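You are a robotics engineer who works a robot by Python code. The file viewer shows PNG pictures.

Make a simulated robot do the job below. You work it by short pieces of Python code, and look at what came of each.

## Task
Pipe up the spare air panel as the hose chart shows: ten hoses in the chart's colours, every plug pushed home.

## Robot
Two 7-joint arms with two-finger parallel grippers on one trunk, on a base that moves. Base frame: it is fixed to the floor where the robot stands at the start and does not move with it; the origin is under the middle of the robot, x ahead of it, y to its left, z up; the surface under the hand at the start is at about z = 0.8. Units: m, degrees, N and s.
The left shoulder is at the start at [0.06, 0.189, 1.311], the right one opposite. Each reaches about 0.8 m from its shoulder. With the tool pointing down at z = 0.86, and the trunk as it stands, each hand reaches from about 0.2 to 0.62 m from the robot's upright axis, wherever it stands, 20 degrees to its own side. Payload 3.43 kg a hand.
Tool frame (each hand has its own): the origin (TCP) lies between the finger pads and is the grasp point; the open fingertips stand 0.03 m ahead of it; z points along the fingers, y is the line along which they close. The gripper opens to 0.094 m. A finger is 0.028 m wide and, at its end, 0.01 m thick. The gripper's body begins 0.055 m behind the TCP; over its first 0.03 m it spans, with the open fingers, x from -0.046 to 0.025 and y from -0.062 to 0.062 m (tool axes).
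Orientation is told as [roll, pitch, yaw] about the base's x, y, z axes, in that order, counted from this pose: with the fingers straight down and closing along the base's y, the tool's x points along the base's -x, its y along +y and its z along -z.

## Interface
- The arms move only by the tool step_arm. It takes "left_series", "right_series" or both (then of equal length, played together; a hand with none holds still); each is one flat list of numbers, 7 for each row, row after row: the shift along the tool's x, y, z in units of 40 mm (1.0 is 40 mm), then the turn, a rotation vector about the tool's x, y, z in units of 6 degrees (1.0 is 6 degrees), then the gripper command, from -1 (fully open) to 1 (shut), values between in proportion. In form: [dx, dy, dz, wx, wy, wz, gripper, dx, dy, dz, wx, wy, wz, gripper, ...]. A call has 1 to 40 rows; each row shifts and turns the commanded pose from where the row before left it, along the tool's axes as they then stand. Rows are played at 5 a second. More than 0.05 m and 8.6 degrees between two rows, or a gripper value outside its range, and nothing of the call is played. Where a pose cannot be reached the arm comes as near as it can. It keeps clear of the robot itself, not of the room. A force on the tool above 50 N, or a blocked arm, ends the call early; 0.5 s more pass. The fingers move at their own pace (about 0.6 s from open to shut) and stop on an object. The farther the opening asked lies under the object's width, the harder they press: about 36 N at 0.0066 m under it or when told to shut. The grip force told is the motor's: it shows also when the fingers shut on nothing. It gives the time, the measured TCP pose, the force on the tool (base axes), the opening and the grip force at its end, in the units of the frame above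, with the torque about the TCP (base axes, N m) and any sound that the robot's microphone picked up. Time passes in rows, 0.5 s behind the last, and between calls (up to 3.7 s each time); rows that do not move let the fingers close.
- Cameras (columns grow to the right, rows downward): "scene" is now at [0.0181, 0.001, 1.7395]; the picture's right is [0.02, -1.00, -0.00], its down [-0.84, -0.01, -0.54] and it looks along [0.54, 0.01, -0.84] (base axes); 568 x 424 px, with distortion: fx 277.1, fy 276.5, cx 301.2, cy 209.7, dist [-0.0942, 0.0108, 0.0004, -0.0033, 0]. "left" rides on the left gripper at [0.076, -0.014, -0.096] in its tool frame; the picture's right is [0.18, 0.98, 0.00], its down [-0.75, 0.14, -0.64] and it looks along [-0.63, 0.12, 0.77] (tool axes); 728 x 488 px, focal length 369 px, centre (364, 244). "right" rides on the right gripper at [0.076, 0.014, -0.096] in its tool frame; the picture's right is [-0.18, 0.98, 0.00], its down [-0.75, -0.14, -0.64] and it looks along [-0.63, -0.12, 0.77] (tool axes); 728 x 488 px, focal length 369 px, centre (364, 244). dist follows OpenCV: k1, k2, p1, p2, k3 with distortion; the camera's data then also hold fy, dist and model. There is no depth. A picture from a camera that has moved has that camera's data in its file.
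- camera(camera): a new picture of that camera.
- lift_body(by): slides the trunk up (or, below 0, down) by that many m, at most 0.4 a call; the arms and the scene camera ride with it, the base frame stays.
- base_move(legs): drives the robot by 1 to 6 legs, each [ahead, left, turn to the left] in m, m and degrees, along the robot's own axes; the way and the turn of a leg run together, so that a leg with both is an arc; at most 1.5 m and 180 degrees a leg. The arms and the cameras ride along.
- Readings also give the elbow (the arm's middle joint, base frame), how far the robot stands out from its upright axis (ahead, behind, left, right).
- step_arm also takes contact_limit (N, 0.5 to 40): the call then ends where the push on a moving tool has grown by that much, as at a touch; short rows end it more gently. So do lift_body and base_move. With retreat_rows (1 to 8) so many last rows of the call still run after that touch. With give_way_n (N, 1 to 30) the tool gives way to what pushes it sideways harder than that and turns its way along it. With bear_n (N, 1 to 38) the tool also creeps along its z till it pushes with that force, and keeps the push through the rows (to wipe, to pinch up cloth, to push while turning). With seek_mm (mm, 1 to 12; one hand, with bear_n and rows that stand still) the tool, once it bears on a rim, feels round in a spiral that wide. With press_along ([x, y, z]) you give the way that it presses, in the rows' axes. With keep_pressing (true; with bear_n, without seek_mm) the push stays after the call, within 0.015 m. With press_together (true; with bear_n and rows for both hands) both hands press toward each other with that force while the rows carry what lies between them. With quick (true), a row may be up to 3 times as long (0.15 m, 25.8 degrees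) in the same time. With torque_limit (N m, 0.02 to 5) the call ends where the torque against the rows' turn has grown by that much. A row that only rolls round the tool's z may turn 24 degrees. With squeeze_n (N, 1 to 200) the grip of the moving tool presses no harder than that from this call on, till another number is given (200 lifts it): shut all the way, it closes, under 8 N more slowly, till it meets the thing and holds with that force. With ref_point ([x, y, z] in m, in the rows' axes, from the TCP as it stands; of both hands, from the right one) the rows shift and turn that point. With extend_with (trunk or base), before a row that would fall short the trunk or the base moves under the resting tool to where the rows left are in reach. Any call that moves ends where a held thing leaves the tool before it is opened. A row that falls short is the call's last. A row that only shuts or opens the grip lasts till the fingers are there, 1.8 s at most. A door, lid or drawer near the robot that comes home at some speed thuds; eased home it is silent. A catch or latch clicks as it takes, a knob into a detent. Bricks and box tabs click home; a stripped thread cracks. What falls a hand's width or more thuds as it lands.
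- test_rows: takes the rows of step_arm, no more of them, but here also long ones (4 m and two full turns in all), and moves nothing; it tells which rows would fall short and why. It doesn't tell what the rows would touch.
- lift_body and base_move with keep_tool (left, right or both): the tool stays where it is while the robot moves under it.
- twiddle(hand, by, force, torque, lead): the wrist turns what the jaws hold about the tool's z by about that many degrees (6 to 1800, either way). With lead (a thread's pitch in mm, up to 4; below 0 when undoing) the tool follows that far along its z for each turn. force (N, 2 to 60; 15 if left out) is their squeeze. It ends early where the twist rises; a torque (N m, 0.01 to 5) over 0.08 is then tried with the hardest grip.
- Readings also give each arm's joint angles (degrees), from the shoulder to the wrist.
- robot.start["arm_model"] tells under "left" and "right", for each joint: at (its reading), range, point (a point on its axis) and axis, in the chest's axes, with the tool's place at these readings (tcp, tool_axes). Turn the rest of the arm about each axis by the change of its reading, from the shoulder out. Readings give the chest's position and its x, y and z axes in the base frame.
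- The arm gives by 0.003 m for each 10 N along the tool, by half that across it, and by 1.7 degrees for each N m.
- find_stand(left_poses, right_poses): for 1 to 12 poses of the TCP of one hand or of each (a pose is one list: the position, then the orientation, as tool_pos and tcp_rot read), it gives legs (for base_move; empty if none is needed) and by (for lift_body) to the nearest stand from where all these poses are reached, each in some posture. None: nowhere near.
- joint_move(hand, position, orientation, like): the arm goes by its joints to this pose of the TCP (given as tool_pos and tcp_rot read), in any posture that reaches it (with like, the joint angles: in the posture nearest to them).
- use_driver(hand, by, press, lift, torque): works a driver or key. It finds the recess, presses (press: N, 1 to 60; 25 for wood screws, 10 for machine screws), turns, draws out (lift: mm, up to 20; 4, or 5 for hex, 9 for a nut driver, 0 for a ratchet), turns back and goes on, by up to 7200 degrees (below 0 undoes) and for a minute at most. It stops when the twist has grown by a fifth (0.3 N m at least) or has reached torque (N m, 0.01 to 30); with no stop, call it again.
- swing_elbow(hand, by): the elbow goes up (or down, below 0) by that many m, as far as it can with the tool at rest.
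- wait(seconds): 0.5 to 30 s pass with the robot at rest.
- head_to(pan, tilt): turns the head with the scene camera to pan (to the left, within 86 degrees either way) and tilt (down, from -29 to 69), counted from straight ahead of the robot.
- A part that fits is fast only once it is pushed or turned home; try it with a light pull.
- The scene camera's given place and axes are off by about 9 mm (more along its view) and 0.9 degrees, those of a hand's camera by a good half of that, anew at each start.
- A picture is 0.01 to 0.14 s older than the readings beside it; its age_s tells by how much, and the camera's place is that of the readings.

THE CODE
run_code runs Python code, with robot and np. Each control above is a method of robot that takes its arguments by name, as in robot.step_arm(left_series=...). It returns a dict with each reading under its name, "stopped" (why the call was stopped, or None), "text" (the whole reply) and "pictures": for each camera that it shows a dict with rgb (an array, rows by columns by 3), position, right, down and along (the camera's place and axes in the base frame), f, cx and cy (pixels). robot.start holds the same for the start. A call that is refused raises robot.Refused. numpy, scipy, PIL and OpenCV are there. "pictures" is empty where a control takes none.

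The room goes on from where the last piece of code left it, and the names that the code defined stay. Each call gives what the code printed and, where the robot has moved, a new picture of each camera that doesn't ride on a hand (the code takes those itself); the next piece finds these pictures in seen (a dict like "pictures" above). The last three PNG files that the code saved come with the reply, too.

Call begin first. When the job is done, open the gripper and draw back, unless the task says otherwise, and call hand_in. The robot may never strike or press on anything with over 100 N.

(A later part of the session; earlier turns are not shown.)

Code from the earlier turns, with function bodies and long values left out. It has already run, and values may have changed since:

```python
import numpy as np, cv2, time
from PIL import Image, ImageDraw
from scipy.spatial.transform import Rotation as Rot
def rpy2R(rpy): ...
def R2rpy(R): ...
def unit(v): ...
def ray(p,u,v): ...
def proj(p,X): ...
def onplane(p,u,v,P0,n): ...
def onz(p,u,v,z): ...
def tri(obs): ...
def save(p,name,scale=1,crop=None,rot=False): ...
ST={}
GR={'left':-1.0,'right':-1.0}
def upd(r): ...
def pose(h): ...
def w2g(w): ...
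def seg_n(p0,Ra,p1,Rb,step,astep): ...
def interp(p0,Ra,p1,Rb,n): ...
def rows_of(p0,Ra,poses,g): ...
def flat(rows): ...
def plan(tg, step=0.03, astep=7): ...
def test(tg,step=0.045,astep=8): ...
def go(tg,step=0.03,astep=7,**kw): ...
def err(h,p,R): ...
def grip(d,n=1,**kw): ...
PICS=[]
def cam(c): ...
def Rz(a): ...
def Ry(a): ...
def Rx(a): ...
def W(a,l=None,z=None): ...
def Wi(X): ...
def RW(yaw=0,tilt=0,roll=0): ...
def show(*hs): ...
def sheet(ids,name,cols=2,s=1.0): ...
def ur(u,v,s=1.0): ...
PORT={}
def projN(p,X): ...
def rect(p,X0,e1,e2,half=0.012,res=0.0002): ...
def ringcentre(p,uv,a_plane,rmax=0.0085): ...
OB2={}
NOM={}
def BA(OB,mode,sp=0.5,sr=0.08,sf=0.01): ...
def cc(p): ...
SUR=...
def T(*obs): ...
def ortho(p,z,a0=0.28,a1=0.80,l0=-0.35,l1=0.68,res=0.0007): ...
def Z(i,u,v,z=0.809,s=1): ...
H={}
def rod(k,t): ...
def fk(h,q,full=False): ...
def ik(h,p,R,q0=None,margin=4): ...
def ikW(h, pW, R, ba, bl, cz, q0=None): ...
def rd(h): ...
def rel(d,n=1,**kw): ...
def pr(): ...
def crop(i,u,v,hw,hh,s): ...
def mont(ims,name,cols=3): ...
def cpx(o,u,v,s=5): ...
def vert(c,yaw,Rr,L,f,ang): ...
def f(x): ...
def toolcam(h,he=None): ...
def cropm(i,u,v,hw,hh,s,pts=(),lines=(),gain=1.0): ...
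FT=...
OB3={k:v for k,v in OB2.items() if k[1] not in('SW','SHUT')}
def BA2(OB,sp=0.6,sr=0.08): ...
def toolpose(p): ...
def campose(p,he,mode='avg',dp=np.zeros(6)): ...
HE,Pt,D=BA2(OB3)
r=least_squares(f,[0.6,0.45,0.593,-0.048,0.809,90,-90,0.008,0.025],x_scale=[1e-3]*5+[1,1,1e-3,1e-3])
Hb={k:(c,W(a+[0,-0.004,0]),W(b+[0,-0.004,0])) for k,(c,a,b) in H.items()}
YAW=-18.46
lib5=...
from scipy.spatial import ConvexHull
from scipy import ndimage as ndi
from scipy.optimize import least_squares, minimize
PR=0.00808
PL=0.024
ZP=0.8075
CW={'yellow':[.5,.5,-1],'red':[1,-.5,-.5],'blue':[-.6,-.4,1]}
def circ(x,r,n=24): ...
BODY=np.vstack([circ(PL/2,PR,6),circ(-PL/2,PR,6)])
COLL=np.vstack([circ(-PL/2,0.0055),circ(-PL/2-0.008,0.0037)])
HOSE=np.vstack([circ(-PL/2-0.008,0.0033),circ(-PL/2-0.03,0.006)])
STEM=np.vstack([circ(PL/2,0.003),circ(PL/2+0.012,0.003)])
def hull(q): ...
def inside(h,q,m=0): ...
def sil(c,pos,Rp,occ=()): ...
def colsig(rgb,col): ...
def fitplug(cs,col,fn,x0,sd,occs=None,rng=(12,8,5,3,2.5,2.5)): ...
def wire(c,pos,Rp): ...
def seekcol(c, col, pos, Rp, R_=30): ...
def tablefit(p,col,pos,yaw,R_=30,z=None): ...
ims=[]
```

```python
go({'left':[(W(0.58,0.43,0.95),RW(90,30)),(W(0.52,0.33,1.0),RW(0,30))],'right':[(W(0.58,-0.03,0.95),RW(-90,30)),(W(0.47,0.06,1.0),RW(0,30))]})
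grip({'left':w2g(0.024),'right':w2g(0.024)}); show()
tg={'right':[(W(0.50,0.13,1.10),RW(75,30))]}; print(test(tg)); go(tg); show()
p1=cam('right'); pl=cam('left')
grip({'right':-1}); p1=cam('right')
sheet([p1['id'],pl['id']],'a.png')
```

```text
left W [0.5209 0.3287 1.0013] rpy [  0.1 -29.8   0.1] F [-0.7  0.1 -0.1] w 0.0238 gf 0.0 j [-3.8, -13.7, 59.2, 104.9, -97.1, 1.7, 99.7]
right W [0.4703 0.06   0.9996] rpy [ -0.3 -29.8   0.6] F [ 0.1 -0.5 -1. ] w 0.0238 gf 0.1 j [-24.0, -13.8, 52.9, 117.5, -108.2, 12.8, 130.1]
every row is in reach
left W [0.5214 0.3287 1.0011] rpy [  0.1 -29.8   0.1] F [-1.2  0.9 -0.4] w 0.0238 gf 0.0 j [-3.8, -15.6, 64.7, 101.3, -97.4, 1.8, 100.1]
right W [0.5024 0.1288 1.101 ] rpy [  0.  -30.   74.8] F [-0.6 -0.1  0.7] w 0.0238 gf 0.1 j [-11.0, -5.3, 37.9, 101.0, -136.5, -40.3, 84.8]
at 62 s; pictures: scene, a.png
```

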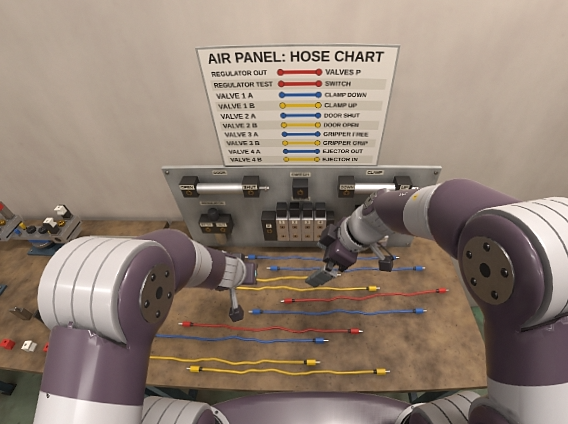

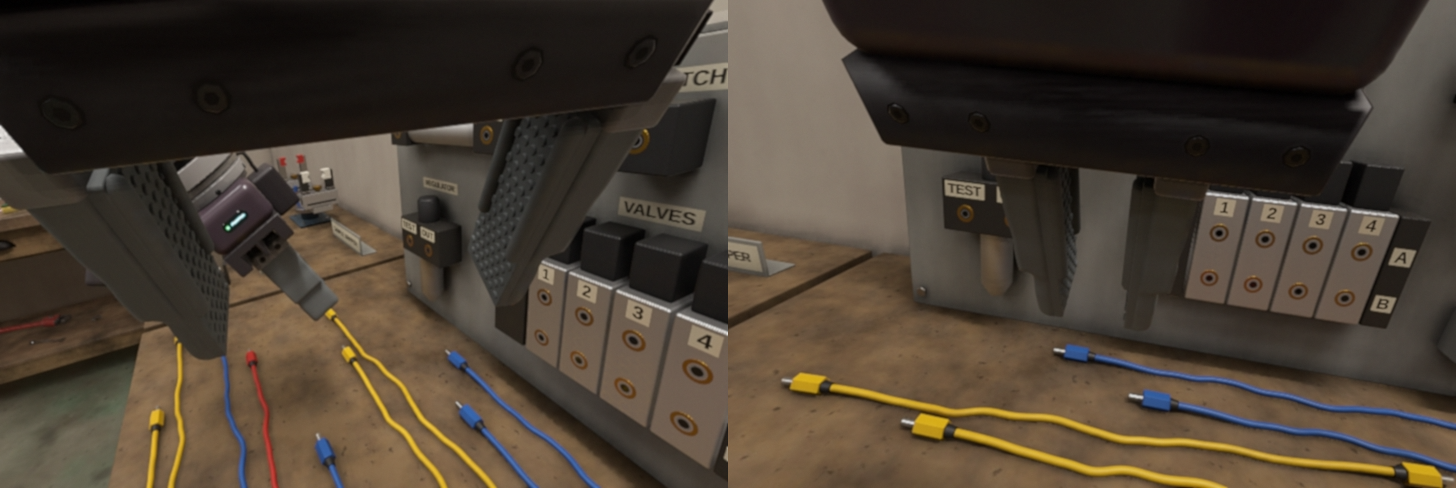

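```python
c=toolcam('left')
for n,(u,v) in dict(railBL=(157,143),railBR=(593,193)).items(): print(n,onplane(c,*ur(u,v),[0,0,-0.055],[0,0,1]))
for n,(u,v) in dict(railTL=(115,58),railTR=(643,92),housL=(100,2),housR=(695,2)).items(): print(n,onplane(c,*ur(u,v),[0.025,0,0],[1,0,0]))
for n,(u,v) in dict(fL_out=(982-728,160),fL_step=(1025-728,275),fL_tipout=(1040-728,310),fL_tipin=(1066-728,316)).items(): print(n,onplane(c,*ur(u,v),[0.014,0,0],[1,0,0]))
tp,tR=toolpose(pl)
im,g=rect(cc(p1),tp+tR@[0,-0.035,-0.06],tR[:,0]*-1,tR[:,2],0.11,0.00025); im=im.copy()
for k in range(-10,11,2):
    j=int((k/100+0.11)/0.00025); cv2.line(im,(j,0),(j,880),(0,255,0),1); cv2.line(im,(0,j),(880,j),(0,255,0),1); cv2.putText(im,str(-k),(j,12),0,0.4,(255,255,0)); cv2.putText(im,str(k-6),(0,j),0,0.4,(255,255,0))
save(im,'a.png')
def jm(h,pW,R,like=None):
    ch=Wi(ST['chest position'])
    if like is None: like=ikW(h,pW,R,*ch)[0]
    r=upd(robot.joint_move(hand=h,position=[float(x) for x in W(pW)],orientation=[float(x) for x in R2rpy(R)],like=[float(x) for x in like]))
    if r['stopped']: print('STOPPED',r['stopped'])
    return r
go({'right':[(W(0.50,-0.03,1.08),RW(0,30))]}); show()
jm('right',[0.52,-0.08,1.05],RW(0,10)); jm('left',[0.52,0.36,1.05],RW(0,10)); show()
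```

```text
railBL [ 0.0232  0.0477 -0.055 ]
railBR [ 0.0224 -0.0482 -0.055 ]
railTL [ 0.025  0.046 -0.075]
railTR [ 0.025  -0.045  -0.0772]
housL [ 0.025   0.0436 -0.0842]
housR [ 0.025  -0.0448 -0.0892]
fL_out [ 0.014   0.0297 -0.046 ]
fL_step [0.014  0.025  0.0038]
fL_tipout [0.014  0.0219 0.0274]
fL_tipin [0.014  0.0111 0.0286]
left W [0.5209 0.3284 1.0013] rpy [  0.1 -29.8   0.1] F [ 0.7 -0.3  0.4] w 0.0238 gf 0.0 j [-3.8, -15.5, 64.5, 101.5, -97.4, 1.7, 100.0]
right W [ 0.4996 -0.0303  1.0785] rpy [  0.4 -30.1  -0.1] F [-0.5 -0.1  0.2] w 0.0939 gf 0.0 j [-0.3, 1.1, 10.7, 138.1, -132.7, 0.1, 133.8]
left W [0.5203 0.3596 1.0503] rpy [ -0.1 -10.2  -0.1] F [-1.3  0.7  0.1] w 0.0238 gf 0.1 j [2.3, 13.5, 12.5, 117.1, 1.6, 26.7, -4.6]
right W [ 0.521  -0.0798  1.0502] rpy [  0.1 -10.1   0.2] F [-1.5 -0.1  0.4] w 0.0939 gf 0.1 j [8.7, 25.8, -11.4, 130.7, 3.5, 24.9, -11.1]
at 70 s; pictures: scene, a.png
```

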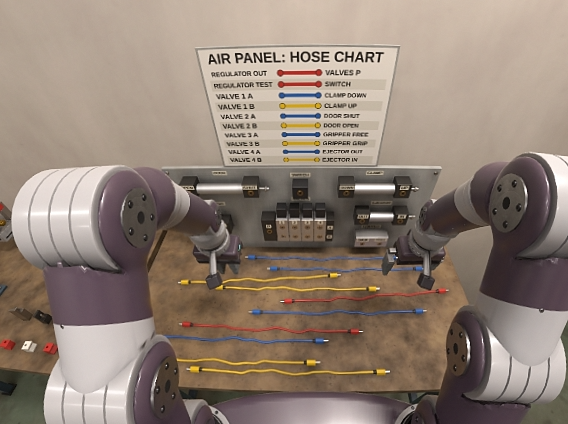

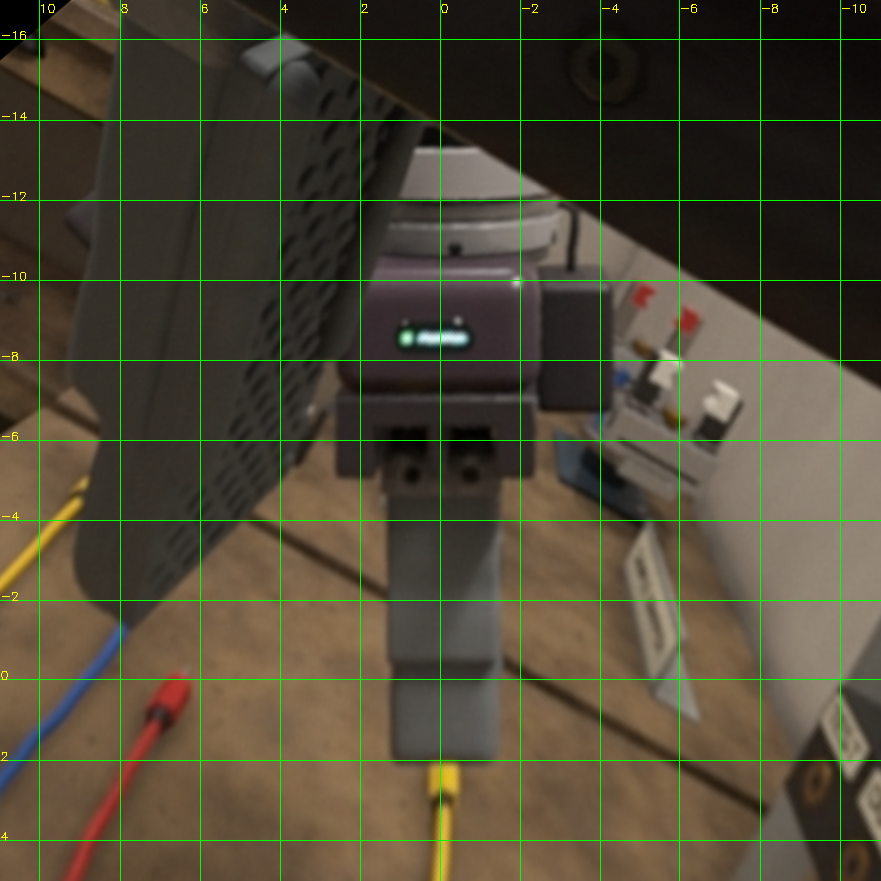

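```python
lib6=r'''
TILT=25; GA=0.015; GU=0.0271
def gpose(pos,yaw,up=0,tilt=None,ga=None):
    return np.array(pos)+Rz(YAW+yaw)@np.array([-(GA if ga is None else ga),0,GU+up]),RW(yaw,TILT if tilt is None else tilt)
def fused(h):
    p=cam(h); return toolpose(p)
def stepto(tg,cur,step=0.01,astep=4,**kw):
    n=max(seg_n(*cur[h],*tg[h],step,astep) for h in tg)
    r=upd(robot.step_arm(**{h+'_series':flat(rows_of(*cur[h],interp(*cur[h],*tg[h],n),GR[h])) for h in tg},**kw))
    if r['stopped']: print('STOPPED:',r['stopped'])
    return r
def fine(tg,tol=0.0008,atol=0.5,it=3,**kw):
    for i in range(it+1):
        cur={h:fused(h) for h in tg}
        e={h:(tg[h][0]-cur[h][0],np.degrees(Rot.from_matrix(tg[h][1]@cur[h][1].T).as_rotvec())) for h in tg}
        bad=[h for h in tg if np.linalg.norm(e[h][0])>tol*1.3 or np.linalg.norm(e[h][1])>atol]
        if not bad or i==it: break
        r=stepto({h:tg[h] for h in bad},cur,**kw)
        if r['stopped']: break
    return {h:((Wi(e[h][0])*1000).round(1),Wi(e[h][1]).round(1)) for h in e}
def G(tg,**kw): return go({h:[tg[h]] for h in tg},**kw)
'''
open('lib6.py','w').write(lib6); exec(lib6)
for k in Hb: print(k,Hb[k][0],Wi(Hb[k][1]),Wi(Hb[k][2]))
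grip({'left':w2g(0.026),'right':w2g(0.026)})
PL_={'left':(Hb[2][1],90),'right':(Hb[2][2],-90)}
def hov(up,da=0): return {h:gpose(PL_[h][0]+W(da,0,0),PL_[h][1],up) for h in PL_}
tg={h:[hov(0.12,-0.06)[h],hov(0.04,-0.03)[h]] for h in PL_}
print(test({h:tg[h]+[hov(0)[h]] for h in tg})); go(tg); show()
ims=[]
for h in PL_:
    p=cam(h); pos,yaw,info,im=tablefit(p,'blue',*PL_[h]); print(h,Wi(pos),yaw,info); ims.append(im); PL_[h]=(pos,yaw)
mont(ims,'a.png',2); sheet([len(PICS)-2,len(PICS)-1],'b.png')
```

```text
1 blue [0.7178 0.3647 0.809 ] [ 0.7169 -0.1342  0.809 ]
2 blue [0.6701 0.2813 0.809 ] [ 0.6715 -0.2196  0.809 ]
3 yellow [0.6116 0.5778 0.809 ] [0.6471 0.078  0.809 ]
4 yellow [0.595  0.4532 0.809 ] [ 0.5933 -0.0442  0.809 ]
5 red [0.5495 0.2239 0.809 ] [ 0.5844 -0.2709  0.809 ]
6 blue [0.5111 0.3204 0.809 ] [ 0.5152 -0.1788  0.809 ]
7 red [0.4654 0.5253 0.809 ] [0.4552 0.0261 0.809 ]
8 blue [0.4273 0.6278 0.809 ] [0.425  0.1284 0.809 ]
9 yellow [0.3657 0.6539 0.809 ] [0.369  0.1539 0.809 ]
10 yellow [0.3423 0.4658 0.809 ] [ 0.3439 -0.0313  0.809 ]
left hand would fall short: row 16 (row 16: joint 6 at its end (1 is at the shoulder); short by 0.013 m and 0.0 degrees; another posture of the arm reaches the last pose; with extend_with the robot looks for a place from which the rows are in reach)
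left W [0.6383 0.2685 0.8748] rpy [  0.1 -25.4  89.9] F [ 0.3 -0.1 -0.3] w 0.0255 gf 0.0 j [-19.3, 63.1, 10.0, 65.8, -30.4, 53.6, 129.4]
right W [ 0.6455 -0.2031  0.8766] rpy [ -0.1 -25.  -90. ] F [0.4 0.3 0.4] w 0.0265 gf 0.1 j [10.4, 66.9, -4.8, 82.5, -41.7, 38.8, 114.4]
left [0.6687 0.2794 0.8075] 89.60026930597127 {'med': 0.24, 'n': 93, 'tot': 104, 'sd': array([0.069 , 0.1762, 0.5019, 1.8043])}
right [ 0.6707 -0.2159  0.8075] -90.10201320348506 {'med': 0.24, 'n': 108, 'tot': 121, 'sd': array([0.0531, 0.1299, 0.3881, 1.4232])}
at 76 s; pictures: scene, a.png, b.png
```

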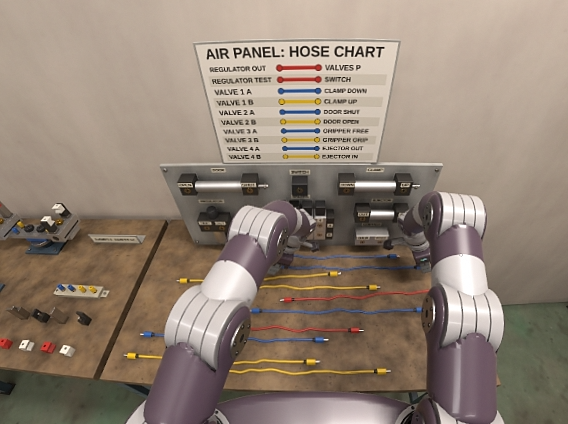

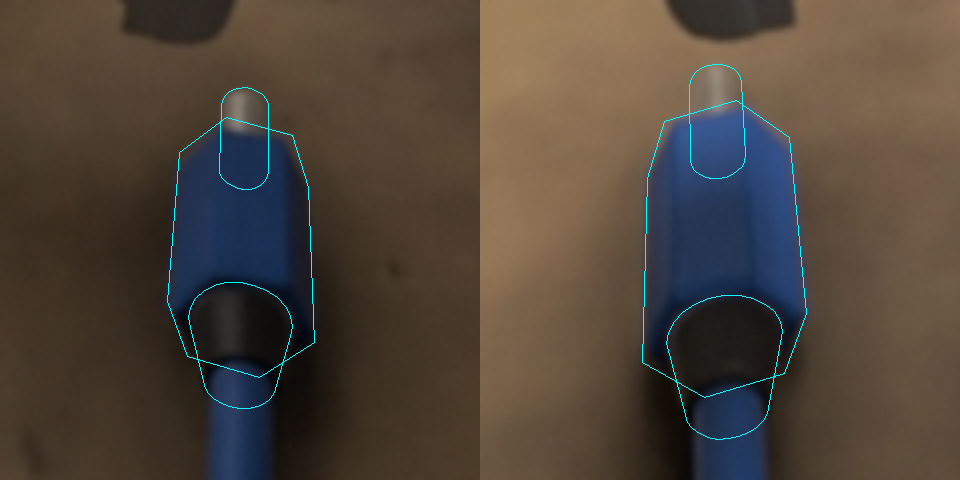

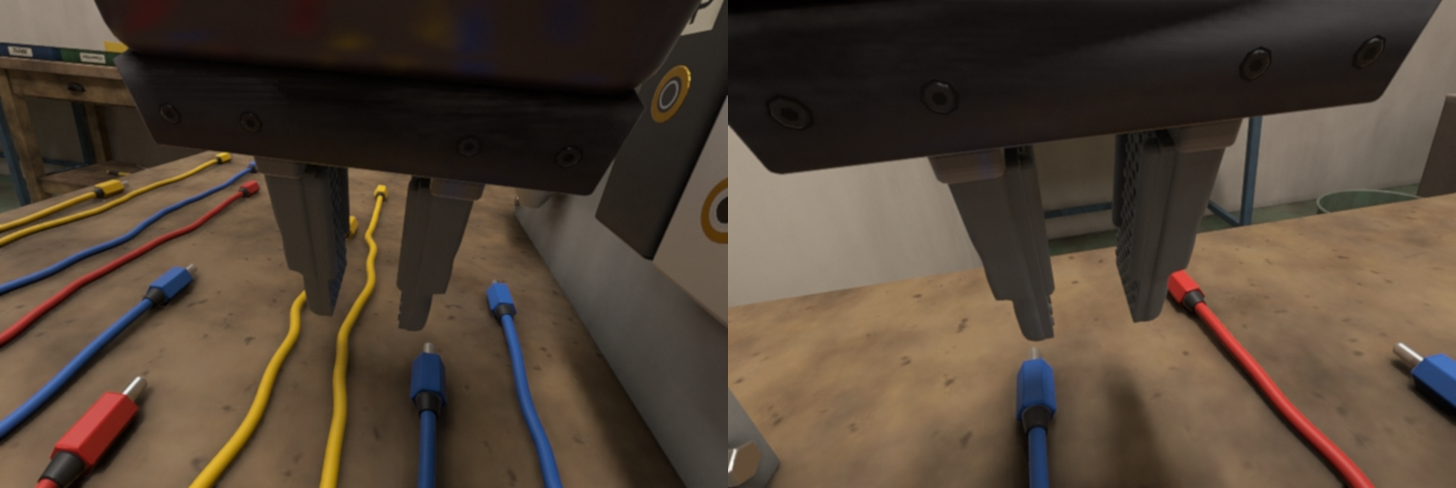

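```python
r=upd(robot.base_move(legs=[[0.02,-0.10,-0.8]],keep_tool='both')); print(r['stopped'],ST['robot x, y, heading'],Wi(ST['chest position'])); show()
print(test({h:[hov(0.03)[h],hov(0)[h]] for h in PL_}))
```

```text
None [0.1286, 0.0089, -18.0] [0.1221 0.0519 1.157 ]
left W [0.6379 0.271  0.8745] rpy [  0.1 -25.4  89.6] F [ 0.1 -0.1  0.9] w 0.0255 gf 0.1 j [-7.5, 53.3, 17.1, 77.7, -39.3, 42.2, 128.9]
right W [ 0.6448 -0.2019  0.8773] rpy [ -0.1 -25.  -90.2] F [ 0.6  0.4 -0.8] w 0.0265 gf 0.1 j [-2.4, 62.1, -1.2, 88.4, -41.5, 39.8, 127.4]
every row is in reach
at 78 s; pictures: scene
```

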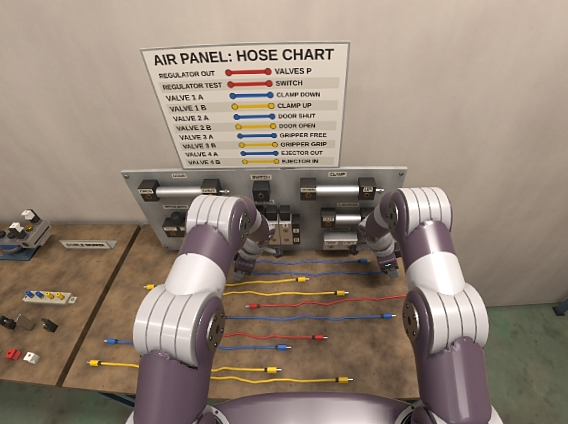

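```python
G(hov(0.02),step=0.01,contact_limit=4); print(fine(hov(0.02),contact_limit=4))
ims=[]
for h in PL_:
    p=cam(h); pos,yaw,info,im=tablefit(p,'blue',*PL_[h],R_=10); print(h,Wi(pos),yaw,info['med']); ims.append(im)
G(hov(0.004),step=0.004,contact_limit=4); print(fine(hov(0.004),contact_limit=4))
for h in PL_:
    for i in range(8):
        rel({h:[0,0,-0.001]},n=2); r=upd(robot.wait(seconds=0.5)); t=fused(h)[0]
        print(h,Wi(t),Wi(ST[h+'_force']).round(1))
        if ST[h+'_force'][2]>2: break
a=cam('left');b=cam('right'); sheet([a['id'],b['id']],'b.png')
```

```text
{'left': (array([0. , 0.1, 0.4]), array([ 0.1, -0.3, -0.1])), 'right': (array([-0.3,  0.1,  0.5]), array([ 0.1, -0.2,  0.1]))}
left [0.6698 0.2789 0.8075] 90.08318160866239 0.29
right [ 0.6697 -0.2167  0.8075] -90.3773859865027 0.25
{'left': (array([-2.2, -1.4, -0.4]), array([ 0.1, -0.1, -0.1])), 'right': (array([-0.4, -0.7,  0.2]), array([-0.2, -0.1, -0.2]))}
left [0.6703 0.2633 0.8383] [0.2 0.3 0.7]
left [0.6709 0.2649 0.8373] [ 0.7  0.2 -0.5]
left [0.6716 0.265  0.8369] [-0.1 -0.   0.6]
left [0.6708 0.266  0.8362] [-0.4 -0.6  0.8]
left [0.6712 0.2666 0.8341] [ 0.6 -0.1 -0.6]
left [0.6714 0.2653 0.8337] [-0.3 -0.   0.4]
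left [0.6713 0.2653 0.8337] [0.  1.2 3.6]
right [ 0.6707 -0.2004  0.8374] [-0.9 -0.3 -0.7]
right [ 0.6707 -0.2004  0.8374] [ 0.2 -0.6 -0.2]
right [ 0.6695 -0.201   0.8359] [ 0.6 -0.2  0.3]
right [ 0.6701 -0.2007  0.8347] [0.1 0.  0.7]
right [ 0.6691 -0.201   0.8338] [ 0.2 -0.3  0.2]
right [ 0.6704 -0.2008  0.8329] [-0.6 -0.1  0.2]
right [ 0.6705 -0.2008  0.8329] [-0.9 -1.5  4.7]
at 102 s; pictures: scene, b.png
```

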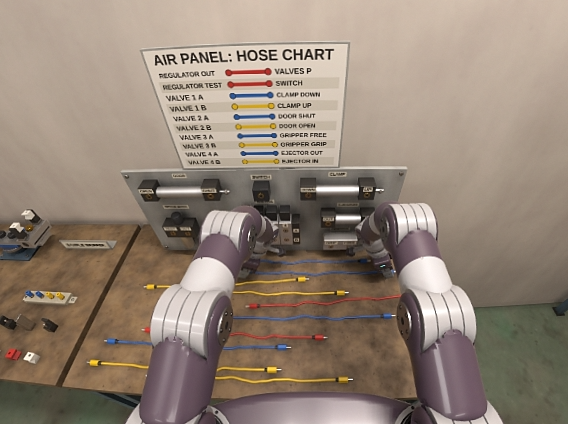

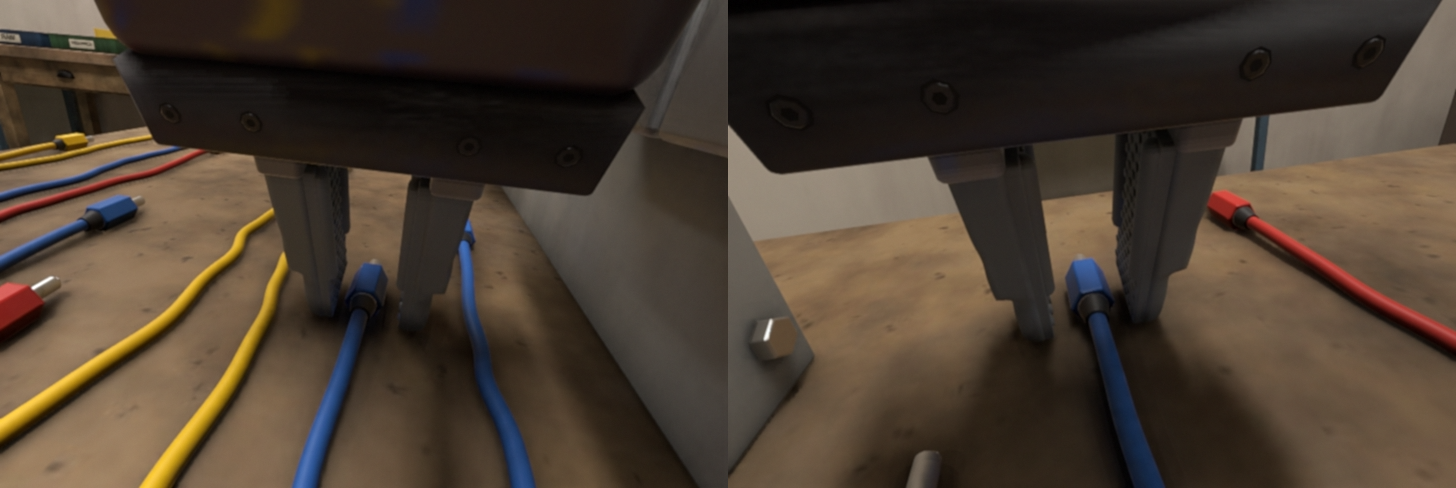

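```python
ZP=0.8072; GU=0.0271
rel({'left':[-0.001,0,0.0018],'right':[0,0,0.002]},n=2)
for h in PL_: print(Wi(fused(h)[0]))
r=grip({'left':1,'right':1}); show()
GT={h:fused(h) for h in PL_}
a=cam('left');b=cam('right')
rel({'left':[-0.01,0,0.04],'right':[-0.01,0,0.04]},n=4); show()
a2=cam('left');b2=cam('right')
mont([cropm(p['id'],365,290,60,60,5,gain=1.5) for p in (a,b,a2,b2)],'a.png',2)
```

```text
[0.6705 0.2651 0.8332]
[ 0.6707 -0.2013  0.8329]
left W [0.6714 0.2655 0.8333] rpy [  0.1 -24.8  89.7] F [-0.   0.7 -0.4] w 0.0147 gf 36.3 j [-7.4, 65.2, 13.6, 65.4, -36.3, 45.0, 125.0]
right W [ 0.6701 -0.2017  0.8329] rpy [ -0.2 -24.7 -89.8] F [-0.3 -0.1  0. ] w 0.0145 gf 35.9 j [-2.2, 72.0, -2.1, 77.0, -39.2, 41.3, 124.1]
left W [0.6595 0.2662 0.8732] rpy [  0.1 -24.8  89.7] F [-0.2  0.  -0.9] w 0.0147 gf 35.8 j [-7.6, 57.0, 15.0, 71.9, -36.1, 45.2, 124.9]
right W [ 0.6601 -0.2016  0.8742] rpy [ -0.2 -24.7 -89.8] F [-0.2  0.  -0.1] w 0.0145 gf 35.5 j [-2.4, 64.3, -1.4, 83.5, -38.9, 41.6, 123.8]
at 104 s; pictures: scene, a.png
```

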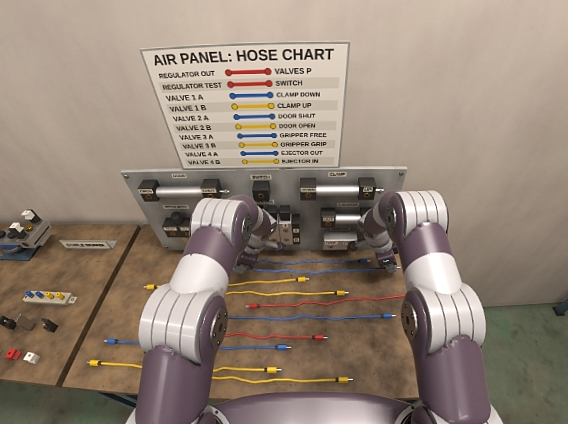

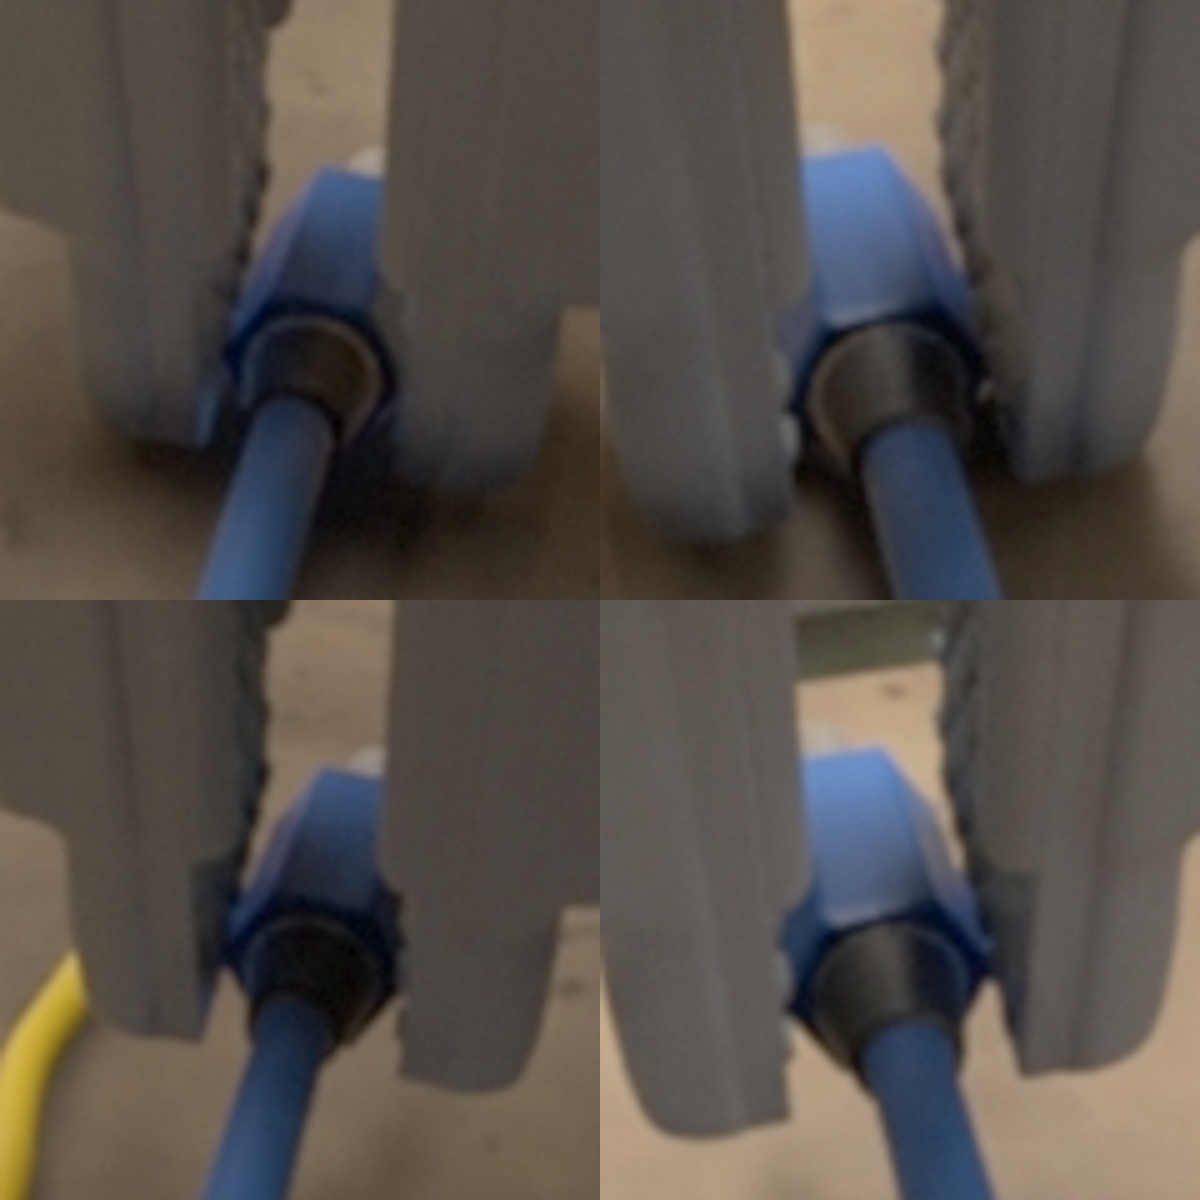

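```python
lib7=r'''
def nomRp(tilt=None):
    t=np.radians(TILT if tilt is None else tilt); f=np.array([-np.cos(t),0,np.sin(t)]); u=np.array([-np.sin(t),0,-np.cos(t)])
    return np.stack([f,np.cross(u,f),u],1)
def fingers(c,w,m=0.0012):
    o=[]
    for s in (1,-1):
        o.append(hull(projN(c,np.array([[x,s*y,z] for x in(-.0145,.0145) for y in (w/2-m+0.0008,w/2+0.012) for z in (0.004,0.0305)]))))
        o.append(hull(projN(c,np.array([[x,s*y,z] for x in(-.0145,.0145) for y in (w/2-m,w/2+0.015) for z in (-0.05,0.004)]))))
    return o
INH={}
def inhand(p,col,x0=None,sd=(1.5,0.4,1.5,4,1.5,8),rng=(6,4,3,2.5,2.5)):
    h=p['cam']; c=dict(toolcam(h),rgb=p['rgb']); N=nomRp()
    fn=lambda x:(N@(x[:3]/1000),N@Rz(x[4])@Ry(-x[3])@Rx(x[5]))
    if x0 is None: x0=[GA*1000,0,-GU*1000,0,0,0]
    x,info=fitplug([c],col,fn,x0,sd,[fingers(c,p['w'])],rng=rng)
    pos,Rp=fn(x); q=np.array([727,487])-projN(c,pos); INH[h]=(pos,Rp,x)
    tip=N.T@(pos+Rp[:,0]*0.024)*1000
    print(h,'inhand fwd,left,up,pitch,yaw,roll',x.round(1),'tip',tip.round(1),'med',info['med'],info['n'],info['tot'],'sd',info['sd'].round(1))
    return cropm(p['id'],q[0],q[1],50,50,5,lines=wire(c,pos,Rp),gain=1.4)
'''
open('lib7.py','w').write(lib7); exec(lib7)
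ims=[inhand(a2,'blue'),inhand(b2,'blue')]
for h in PL_: print(h,'by grasp',(nomRp().T@GT[h][1].T@(np.r_[PL_[h][0][:2],ZP]-GT[h][0])*1000).round(1))
tg={'left':[(W(0.62,0.25,0.98),RW(90,25)),(W(0.62,0.21,1.04),RW(45,25)),(W(0.63,0.15,1.04),RW(0,25))],
    'right':[(W(0.62,-0.19,0.98),RW(-90,25)),(W(0.62,-0.15,1.04),RW(-45,25)),(W(0.63,-0.09,1.04),RW(0,25))]}
print(test(tg)); go(tg,step=0.02,astep=6); show()
a=cam('left');b=cam('right'); ims+=[inhand(a,'blue'),inhand(b,'blue')]
mont(ims,'a.png',2); sheet([a['id'],b['id']],'b.png'); save(cam('scene'),'c.png',3,crop=(140,150,460,380))
```

```text
left inhand fwd,left,up,pitch,yaw,roll [ 15.1   0.  -26.2  -5.9  -0.7  -0.6] tip [ 39.   -0.3 -28.6] med 0.04 29 62 sd [1.1 0.2 0.7 1.2 0.7 3.3]
right inhand fwd,left,up,pitch,yaw,roll [ 16.2   0.  -26.6  -2.3   0.8  -0.4] tip [ 40.2   0.3 -27.5] med 0.01 30 68 sd [1.2 0.1 0.7 0.9 0.7 2.7]
left by grasp [ 14.    1.9 -26.3]
right by grasp [ 14.3   0.2 -25.8]
every row is in reach
left W [0.6308 0.1486 1.0407] rpy [  0.2 -24.9  -0.1] F [-0.3  0.1 -0.3] w 0.0147 gf 36.2 j [-14.5, 23.3, 10.3, 107.6, -23.1, 15.7, 35.2]
right W [ 0.6306 -0.0898  1.0395] rpy [  0.  -25.3  -0.2] F [-0.4 -0.6 -1. ] w 0.0128 gf 36.3 j [-7.2, 29.8, -4.2, 118.5, -17.2, 11.1, 23.8]
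left inhand fwd,left,up,pitch,yaw,roll [ 16.    0.  -27.5  -0.3  -1.9   0.9] tip [ 40.   -0.7 -27.6] med 0.25 46 57 sd [1.2 0.2 0.7 0.7 0.6 3.3]
right inhand fwd,left,up,pitch,yaw,roll [ 14.4   0.  -27.7   5.6  -0.8  10.7] tip [ 38.3  -0.3 -25.3] med 0.25 28 48 sd [1.2 0.2 0.7 0.8 0.9 4.3]
at 109 s; pictures: scene, a.png, b.png, c.png
```

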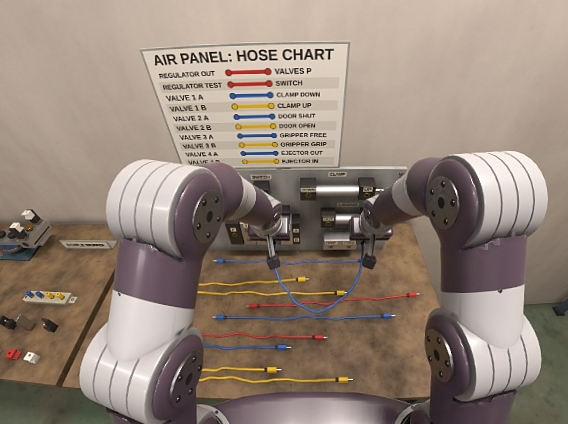

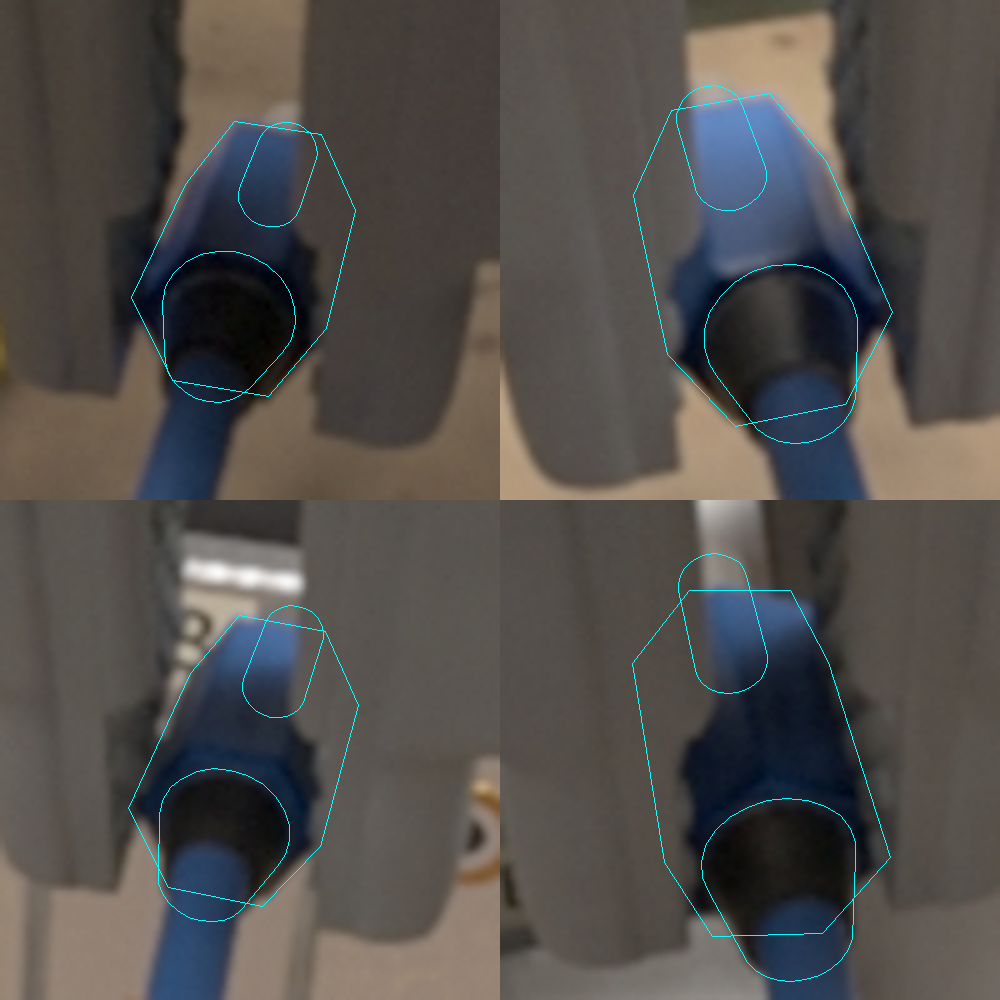

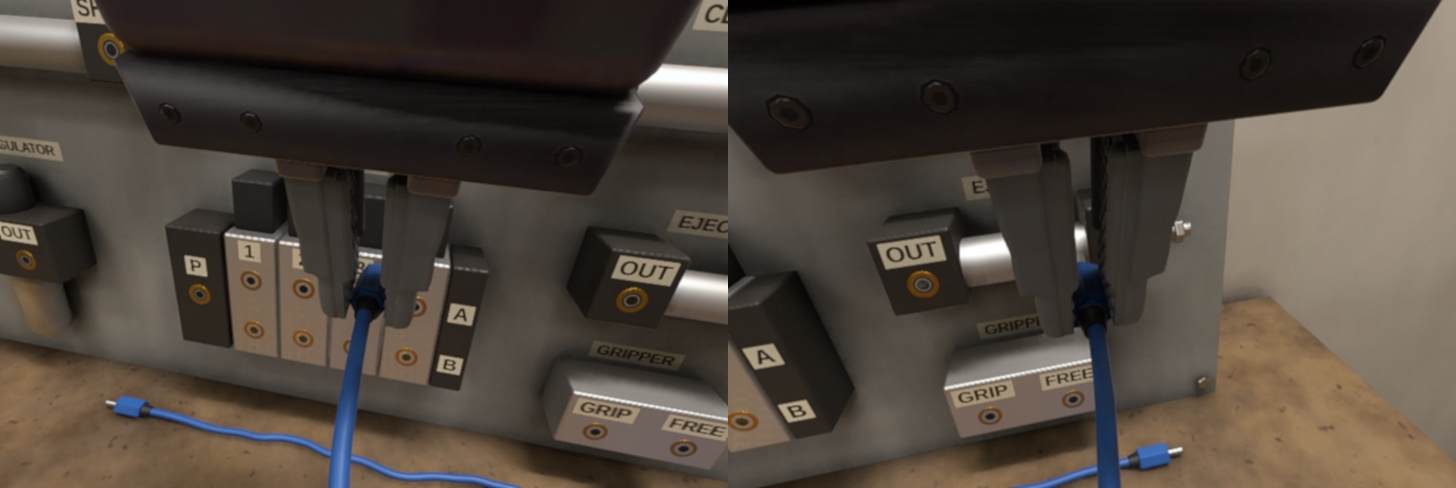

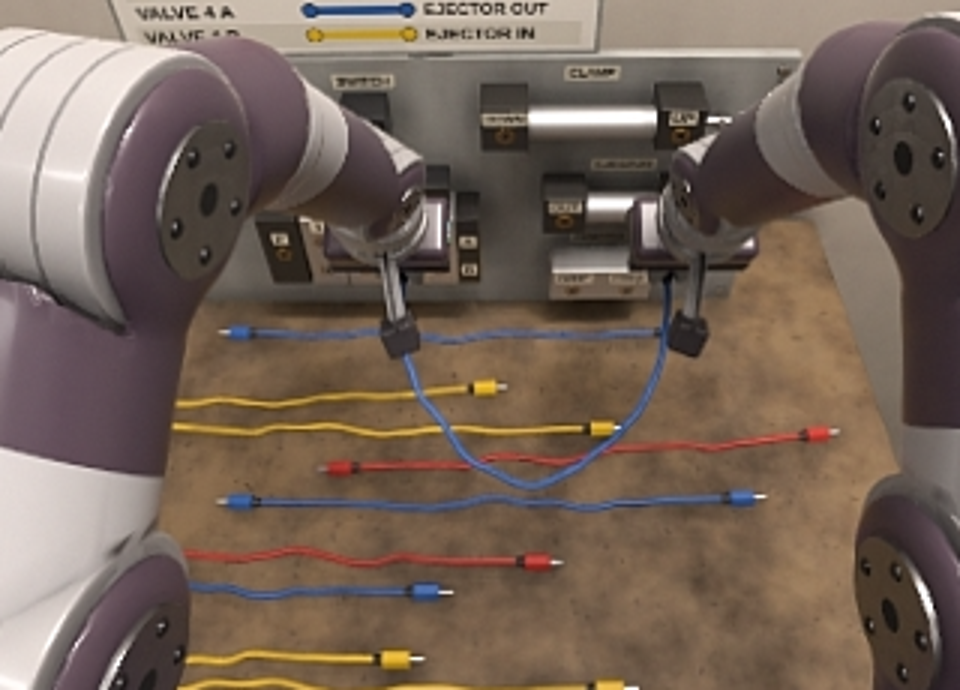

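```python
Sx=PICS[-1]
sp=lambda u,v,o=(140,150),s=3:np.array([o[0]+(u+.5)/s-.5,o[1]+(v+.5)/s-.5])
pts=[(PORT['DOWN'],(504,135)),(PORT['UP'],(680,133)),(PORT['EOUT'],(565,220)),(PORT['GRIP'],(572,290)),(PORT['FREE'],(626,290)),(PORT['P'],(283,253)),(Hb[1][1],(238,333)),(Hb[3][2],(485,388)),(Hb[4][2],(602,429)),(Hb[5][1],(341,468)),(Hb[5][2],(819,434)),(Hb[6][1],(238,502)),(Hb[6][2],(741,497)),(Hb[7][2],(540,562)),(Hb[8][2],(426,592)),(Hb[9][2],(396,659))]
def scam(p,x=None):
    x=SE if x is None else x
    C=Rot.from_matrix(np.array([p['right'],p['down'],p['along']]).T).as_matrix(); o=p['position']+C@x[:3]/1000; C=C@Rot.from_rotvec(np.radians(x[3:])).as_matrix()
    return dict(p,position=o,right=C[:,0],down=C[:,1],along=C[:,2])
r=least_squares(lambda x:np.concatenate([proj(scam(Sx,x),X)-sp(*q) for X,q in pts]+[x/np.array([20,20,20,2,2,2])]),np.zeros(6)); SE=r.x; print(SE,np.sqrt(np.mean(r.fun[:-6]**2)))
lib8=r'''
def hose(A,B,dA=(-1,0,0),dB=(-1,0,0),L=0.468,gl=0.15,n=24,x0=None):
    # elastica between collar ends A,B (work coords), leaving along dA,dB; gl=(EI/w)^(1/3)
    A=np.array(A,float);B=np.array(B,float);dA=unit(dA);dB=unit(dB);ds=L/n
    t=np.linspace(0,1,n+1)[:,None]; d=np.linalg.norm(A-B); k=1.25*np.sqrt(max(L*L-d*d,1e-3))/1.5
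    P=(1-t)**3*A+3*t*(1-t)**2*(A+k*dA)+3*t*t*(1-t)*(B+k*dB)+t**3*B
    def E(x):
        X=np.vstack([A-dA*ds,A,x.reshape(-1,3)*0.01,B,B-dB*ds]); g=np.zeros_like(X)
        D2=X[2:]-2*X[1:-1]+X[:-2]; w=np.ones(len(D2)); w[[0,-1]]=2; e=0.5*(w[:,None]*D2**2).sum()/ds**3; G=w[:,None]*D2/ds**3
        g[2:]+=G;g[1:-1]-=2*G;g[:-2]+=G
        S=X[2:-1]-X[1:-2]; l=np.linalg.norm(S,axis=1); K=4e7; e+=0.5*K*((l-ds)**2).sum(); G=K*((l-ds)/l)[:,None]*S; g[2:-1]+=G; g[1:-2]-=G
        e+=X[2:-2,2].sum()*ds/gl**3; g[2:-2,2]+=ds/gl**3
        pen=np.minimum(X[2:-2,2]-0.8035,0); e+=0.5*1e6*(pen**2).sum(); g[2:-2,2]+=1e6*pen
        return e,g[2:-2].ravel()*0.01
    r=minimize(E,(P[1:-1] if x0 is None else x0[1:-1]).ravel()*100,jac=True,method='L-BFGS-B',options=dict(maxiter=6000,maxfun=12000,ftol=1e-13))
    return np.vstack([A,r.x.reshape(-1,3)*0.01,B])
'''
open('lib8.py','w').write(lib8); exec(lib8)
ends=[]
for h in ('left','right'):
    tp,tR=pose(h); pos,Rp,_=INH[h]; ends.append((Wi(tp+tR@(pos-Rp[:,0]*0.02)),Wi(-tR@Rp[:,0])))
im=Image.fromarray(Sx['rgb']).crop((200,200,420,360)).resize((1100,800),Image.BICUBIC); d=ImageDraw.Draw(im)
for gl,colr in ((0.10,'red'),(0.13,'orange'),(0.16,'lime'),(0.25,'white')):
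    X=hose(ends[0][0],ends[1][0],ends[0][1],ends[1][1],gl=gl); print(gl,X[12],ends[0][0])
    d.line([tuple((proj(scam(Sx),W(x))-[200,200]+.5)*5) for x in X],fill=colr)
im.save('a.png')
print('left cam hose pts',[Wi(onplane(cc(a),*ur(u,v),W(0,0.148,0),W(0,1,0))) for u,v in [(357,350),(348,410),(340,485)]])
```

```text
[-7.9411  4.6322  9.6984  1.0204 -0.9908  0.5331] 0.4103059797769018
0.1 [0.5143 0.0341 0.8883] [0.6267 0.1494 1.0133]
0.13 [0.48   0.0338 0.9266] [0.6267 0.1494 1.0133]
0.16 [0.465  0.0334 0.956 ] [0.6267 0.1494 1.0133]
0.25 [0.4562 0.0327 0.99  ] [0.6267 0.1494 1.0133]
left cam hose pts [array([0.6041, 0.148 , 1.0155]), array([0.5947, 0.148 , 0.9983]), array([0.5903, 0.148 , 0.966 ])]
at 109 s; pictures: a.png
```

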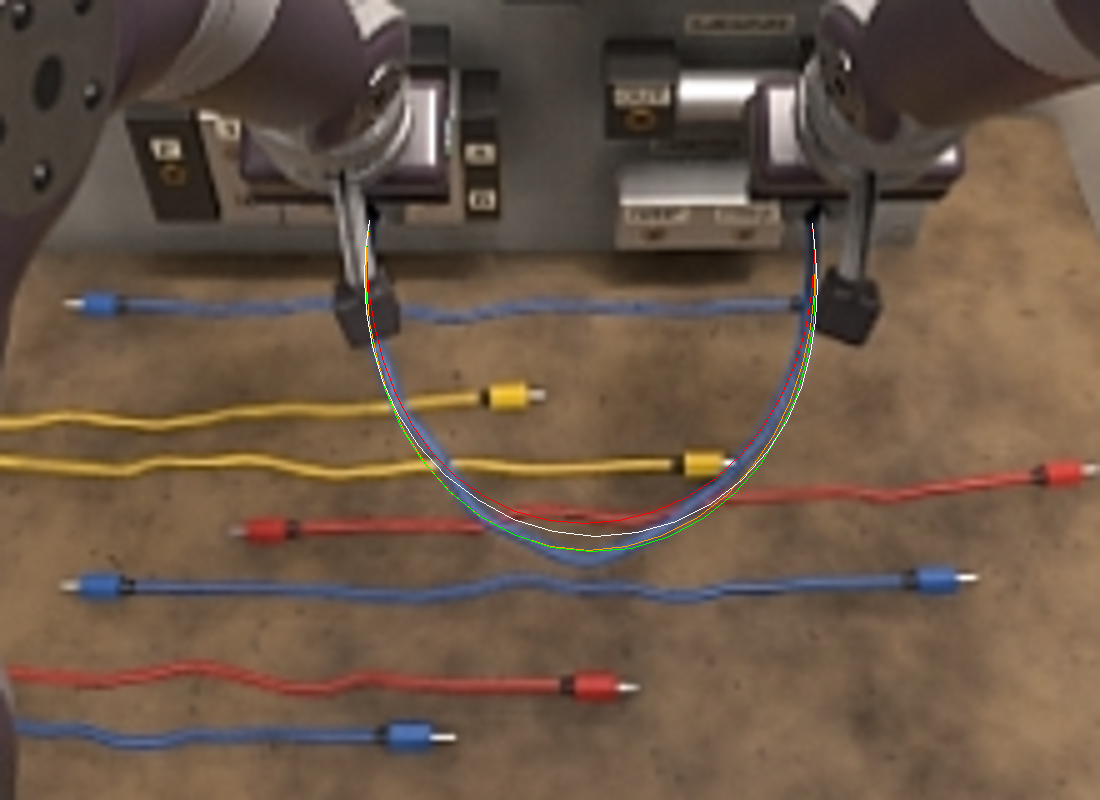

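```python
rel({'left':[0,0.22,0],'right':[0,0.22,0]},n=10); upd(robot.wait(seconds=1)); show()
Sy=cam('scene')
ends=[]
for h in ('left','right'):
    tp,tR=pose(h); pos,Rp,_=INH[h]; ends.append((Wi(tp+tR@(pos-Rp[:,0]*0.02)),Wi(-tR@Rp[:,0])))
im=Image.fromarray(Sy['rgb']).crop((110,200,330,360)).resize((1100,800),Image.BICUBIC); d=ImageDraw.Draw(im)
for gl,colr in ((0.10,'red'),(0.13,'orange'),(0.16,'lime'),(0.25,'white')):
    X=hose(ends[0][0],ends[1][0],ends[0][1],ends[1][1],gl=gl)
    d.line([tuple((proj(scam(Sy),W(x))-[110,200]+.5)*5) for x in X],fill=colr)
im.save('a.png')
```

```text
left W [0.6317 0.3695 1.0385] rpy [  0.2 -25.   -0. ] F [ 0.2  0.1 -0.4] w 0.0147 gf 36.0 j [18.8, 24.2, 11.7, 104.1, 26.0, 17.9, -42.3]
right W [0.6286 0.1321 1.041 ] rpy [ -0.1 -25.3  -0.2] F [-0.1  0.1 -0.9] w 0.0128 gf 36.3 j [-36.6, 40.7, -3.6, 95.8, -31.1, 30.1, 61.8]
at 113 s; pictures: scene, a.png
```

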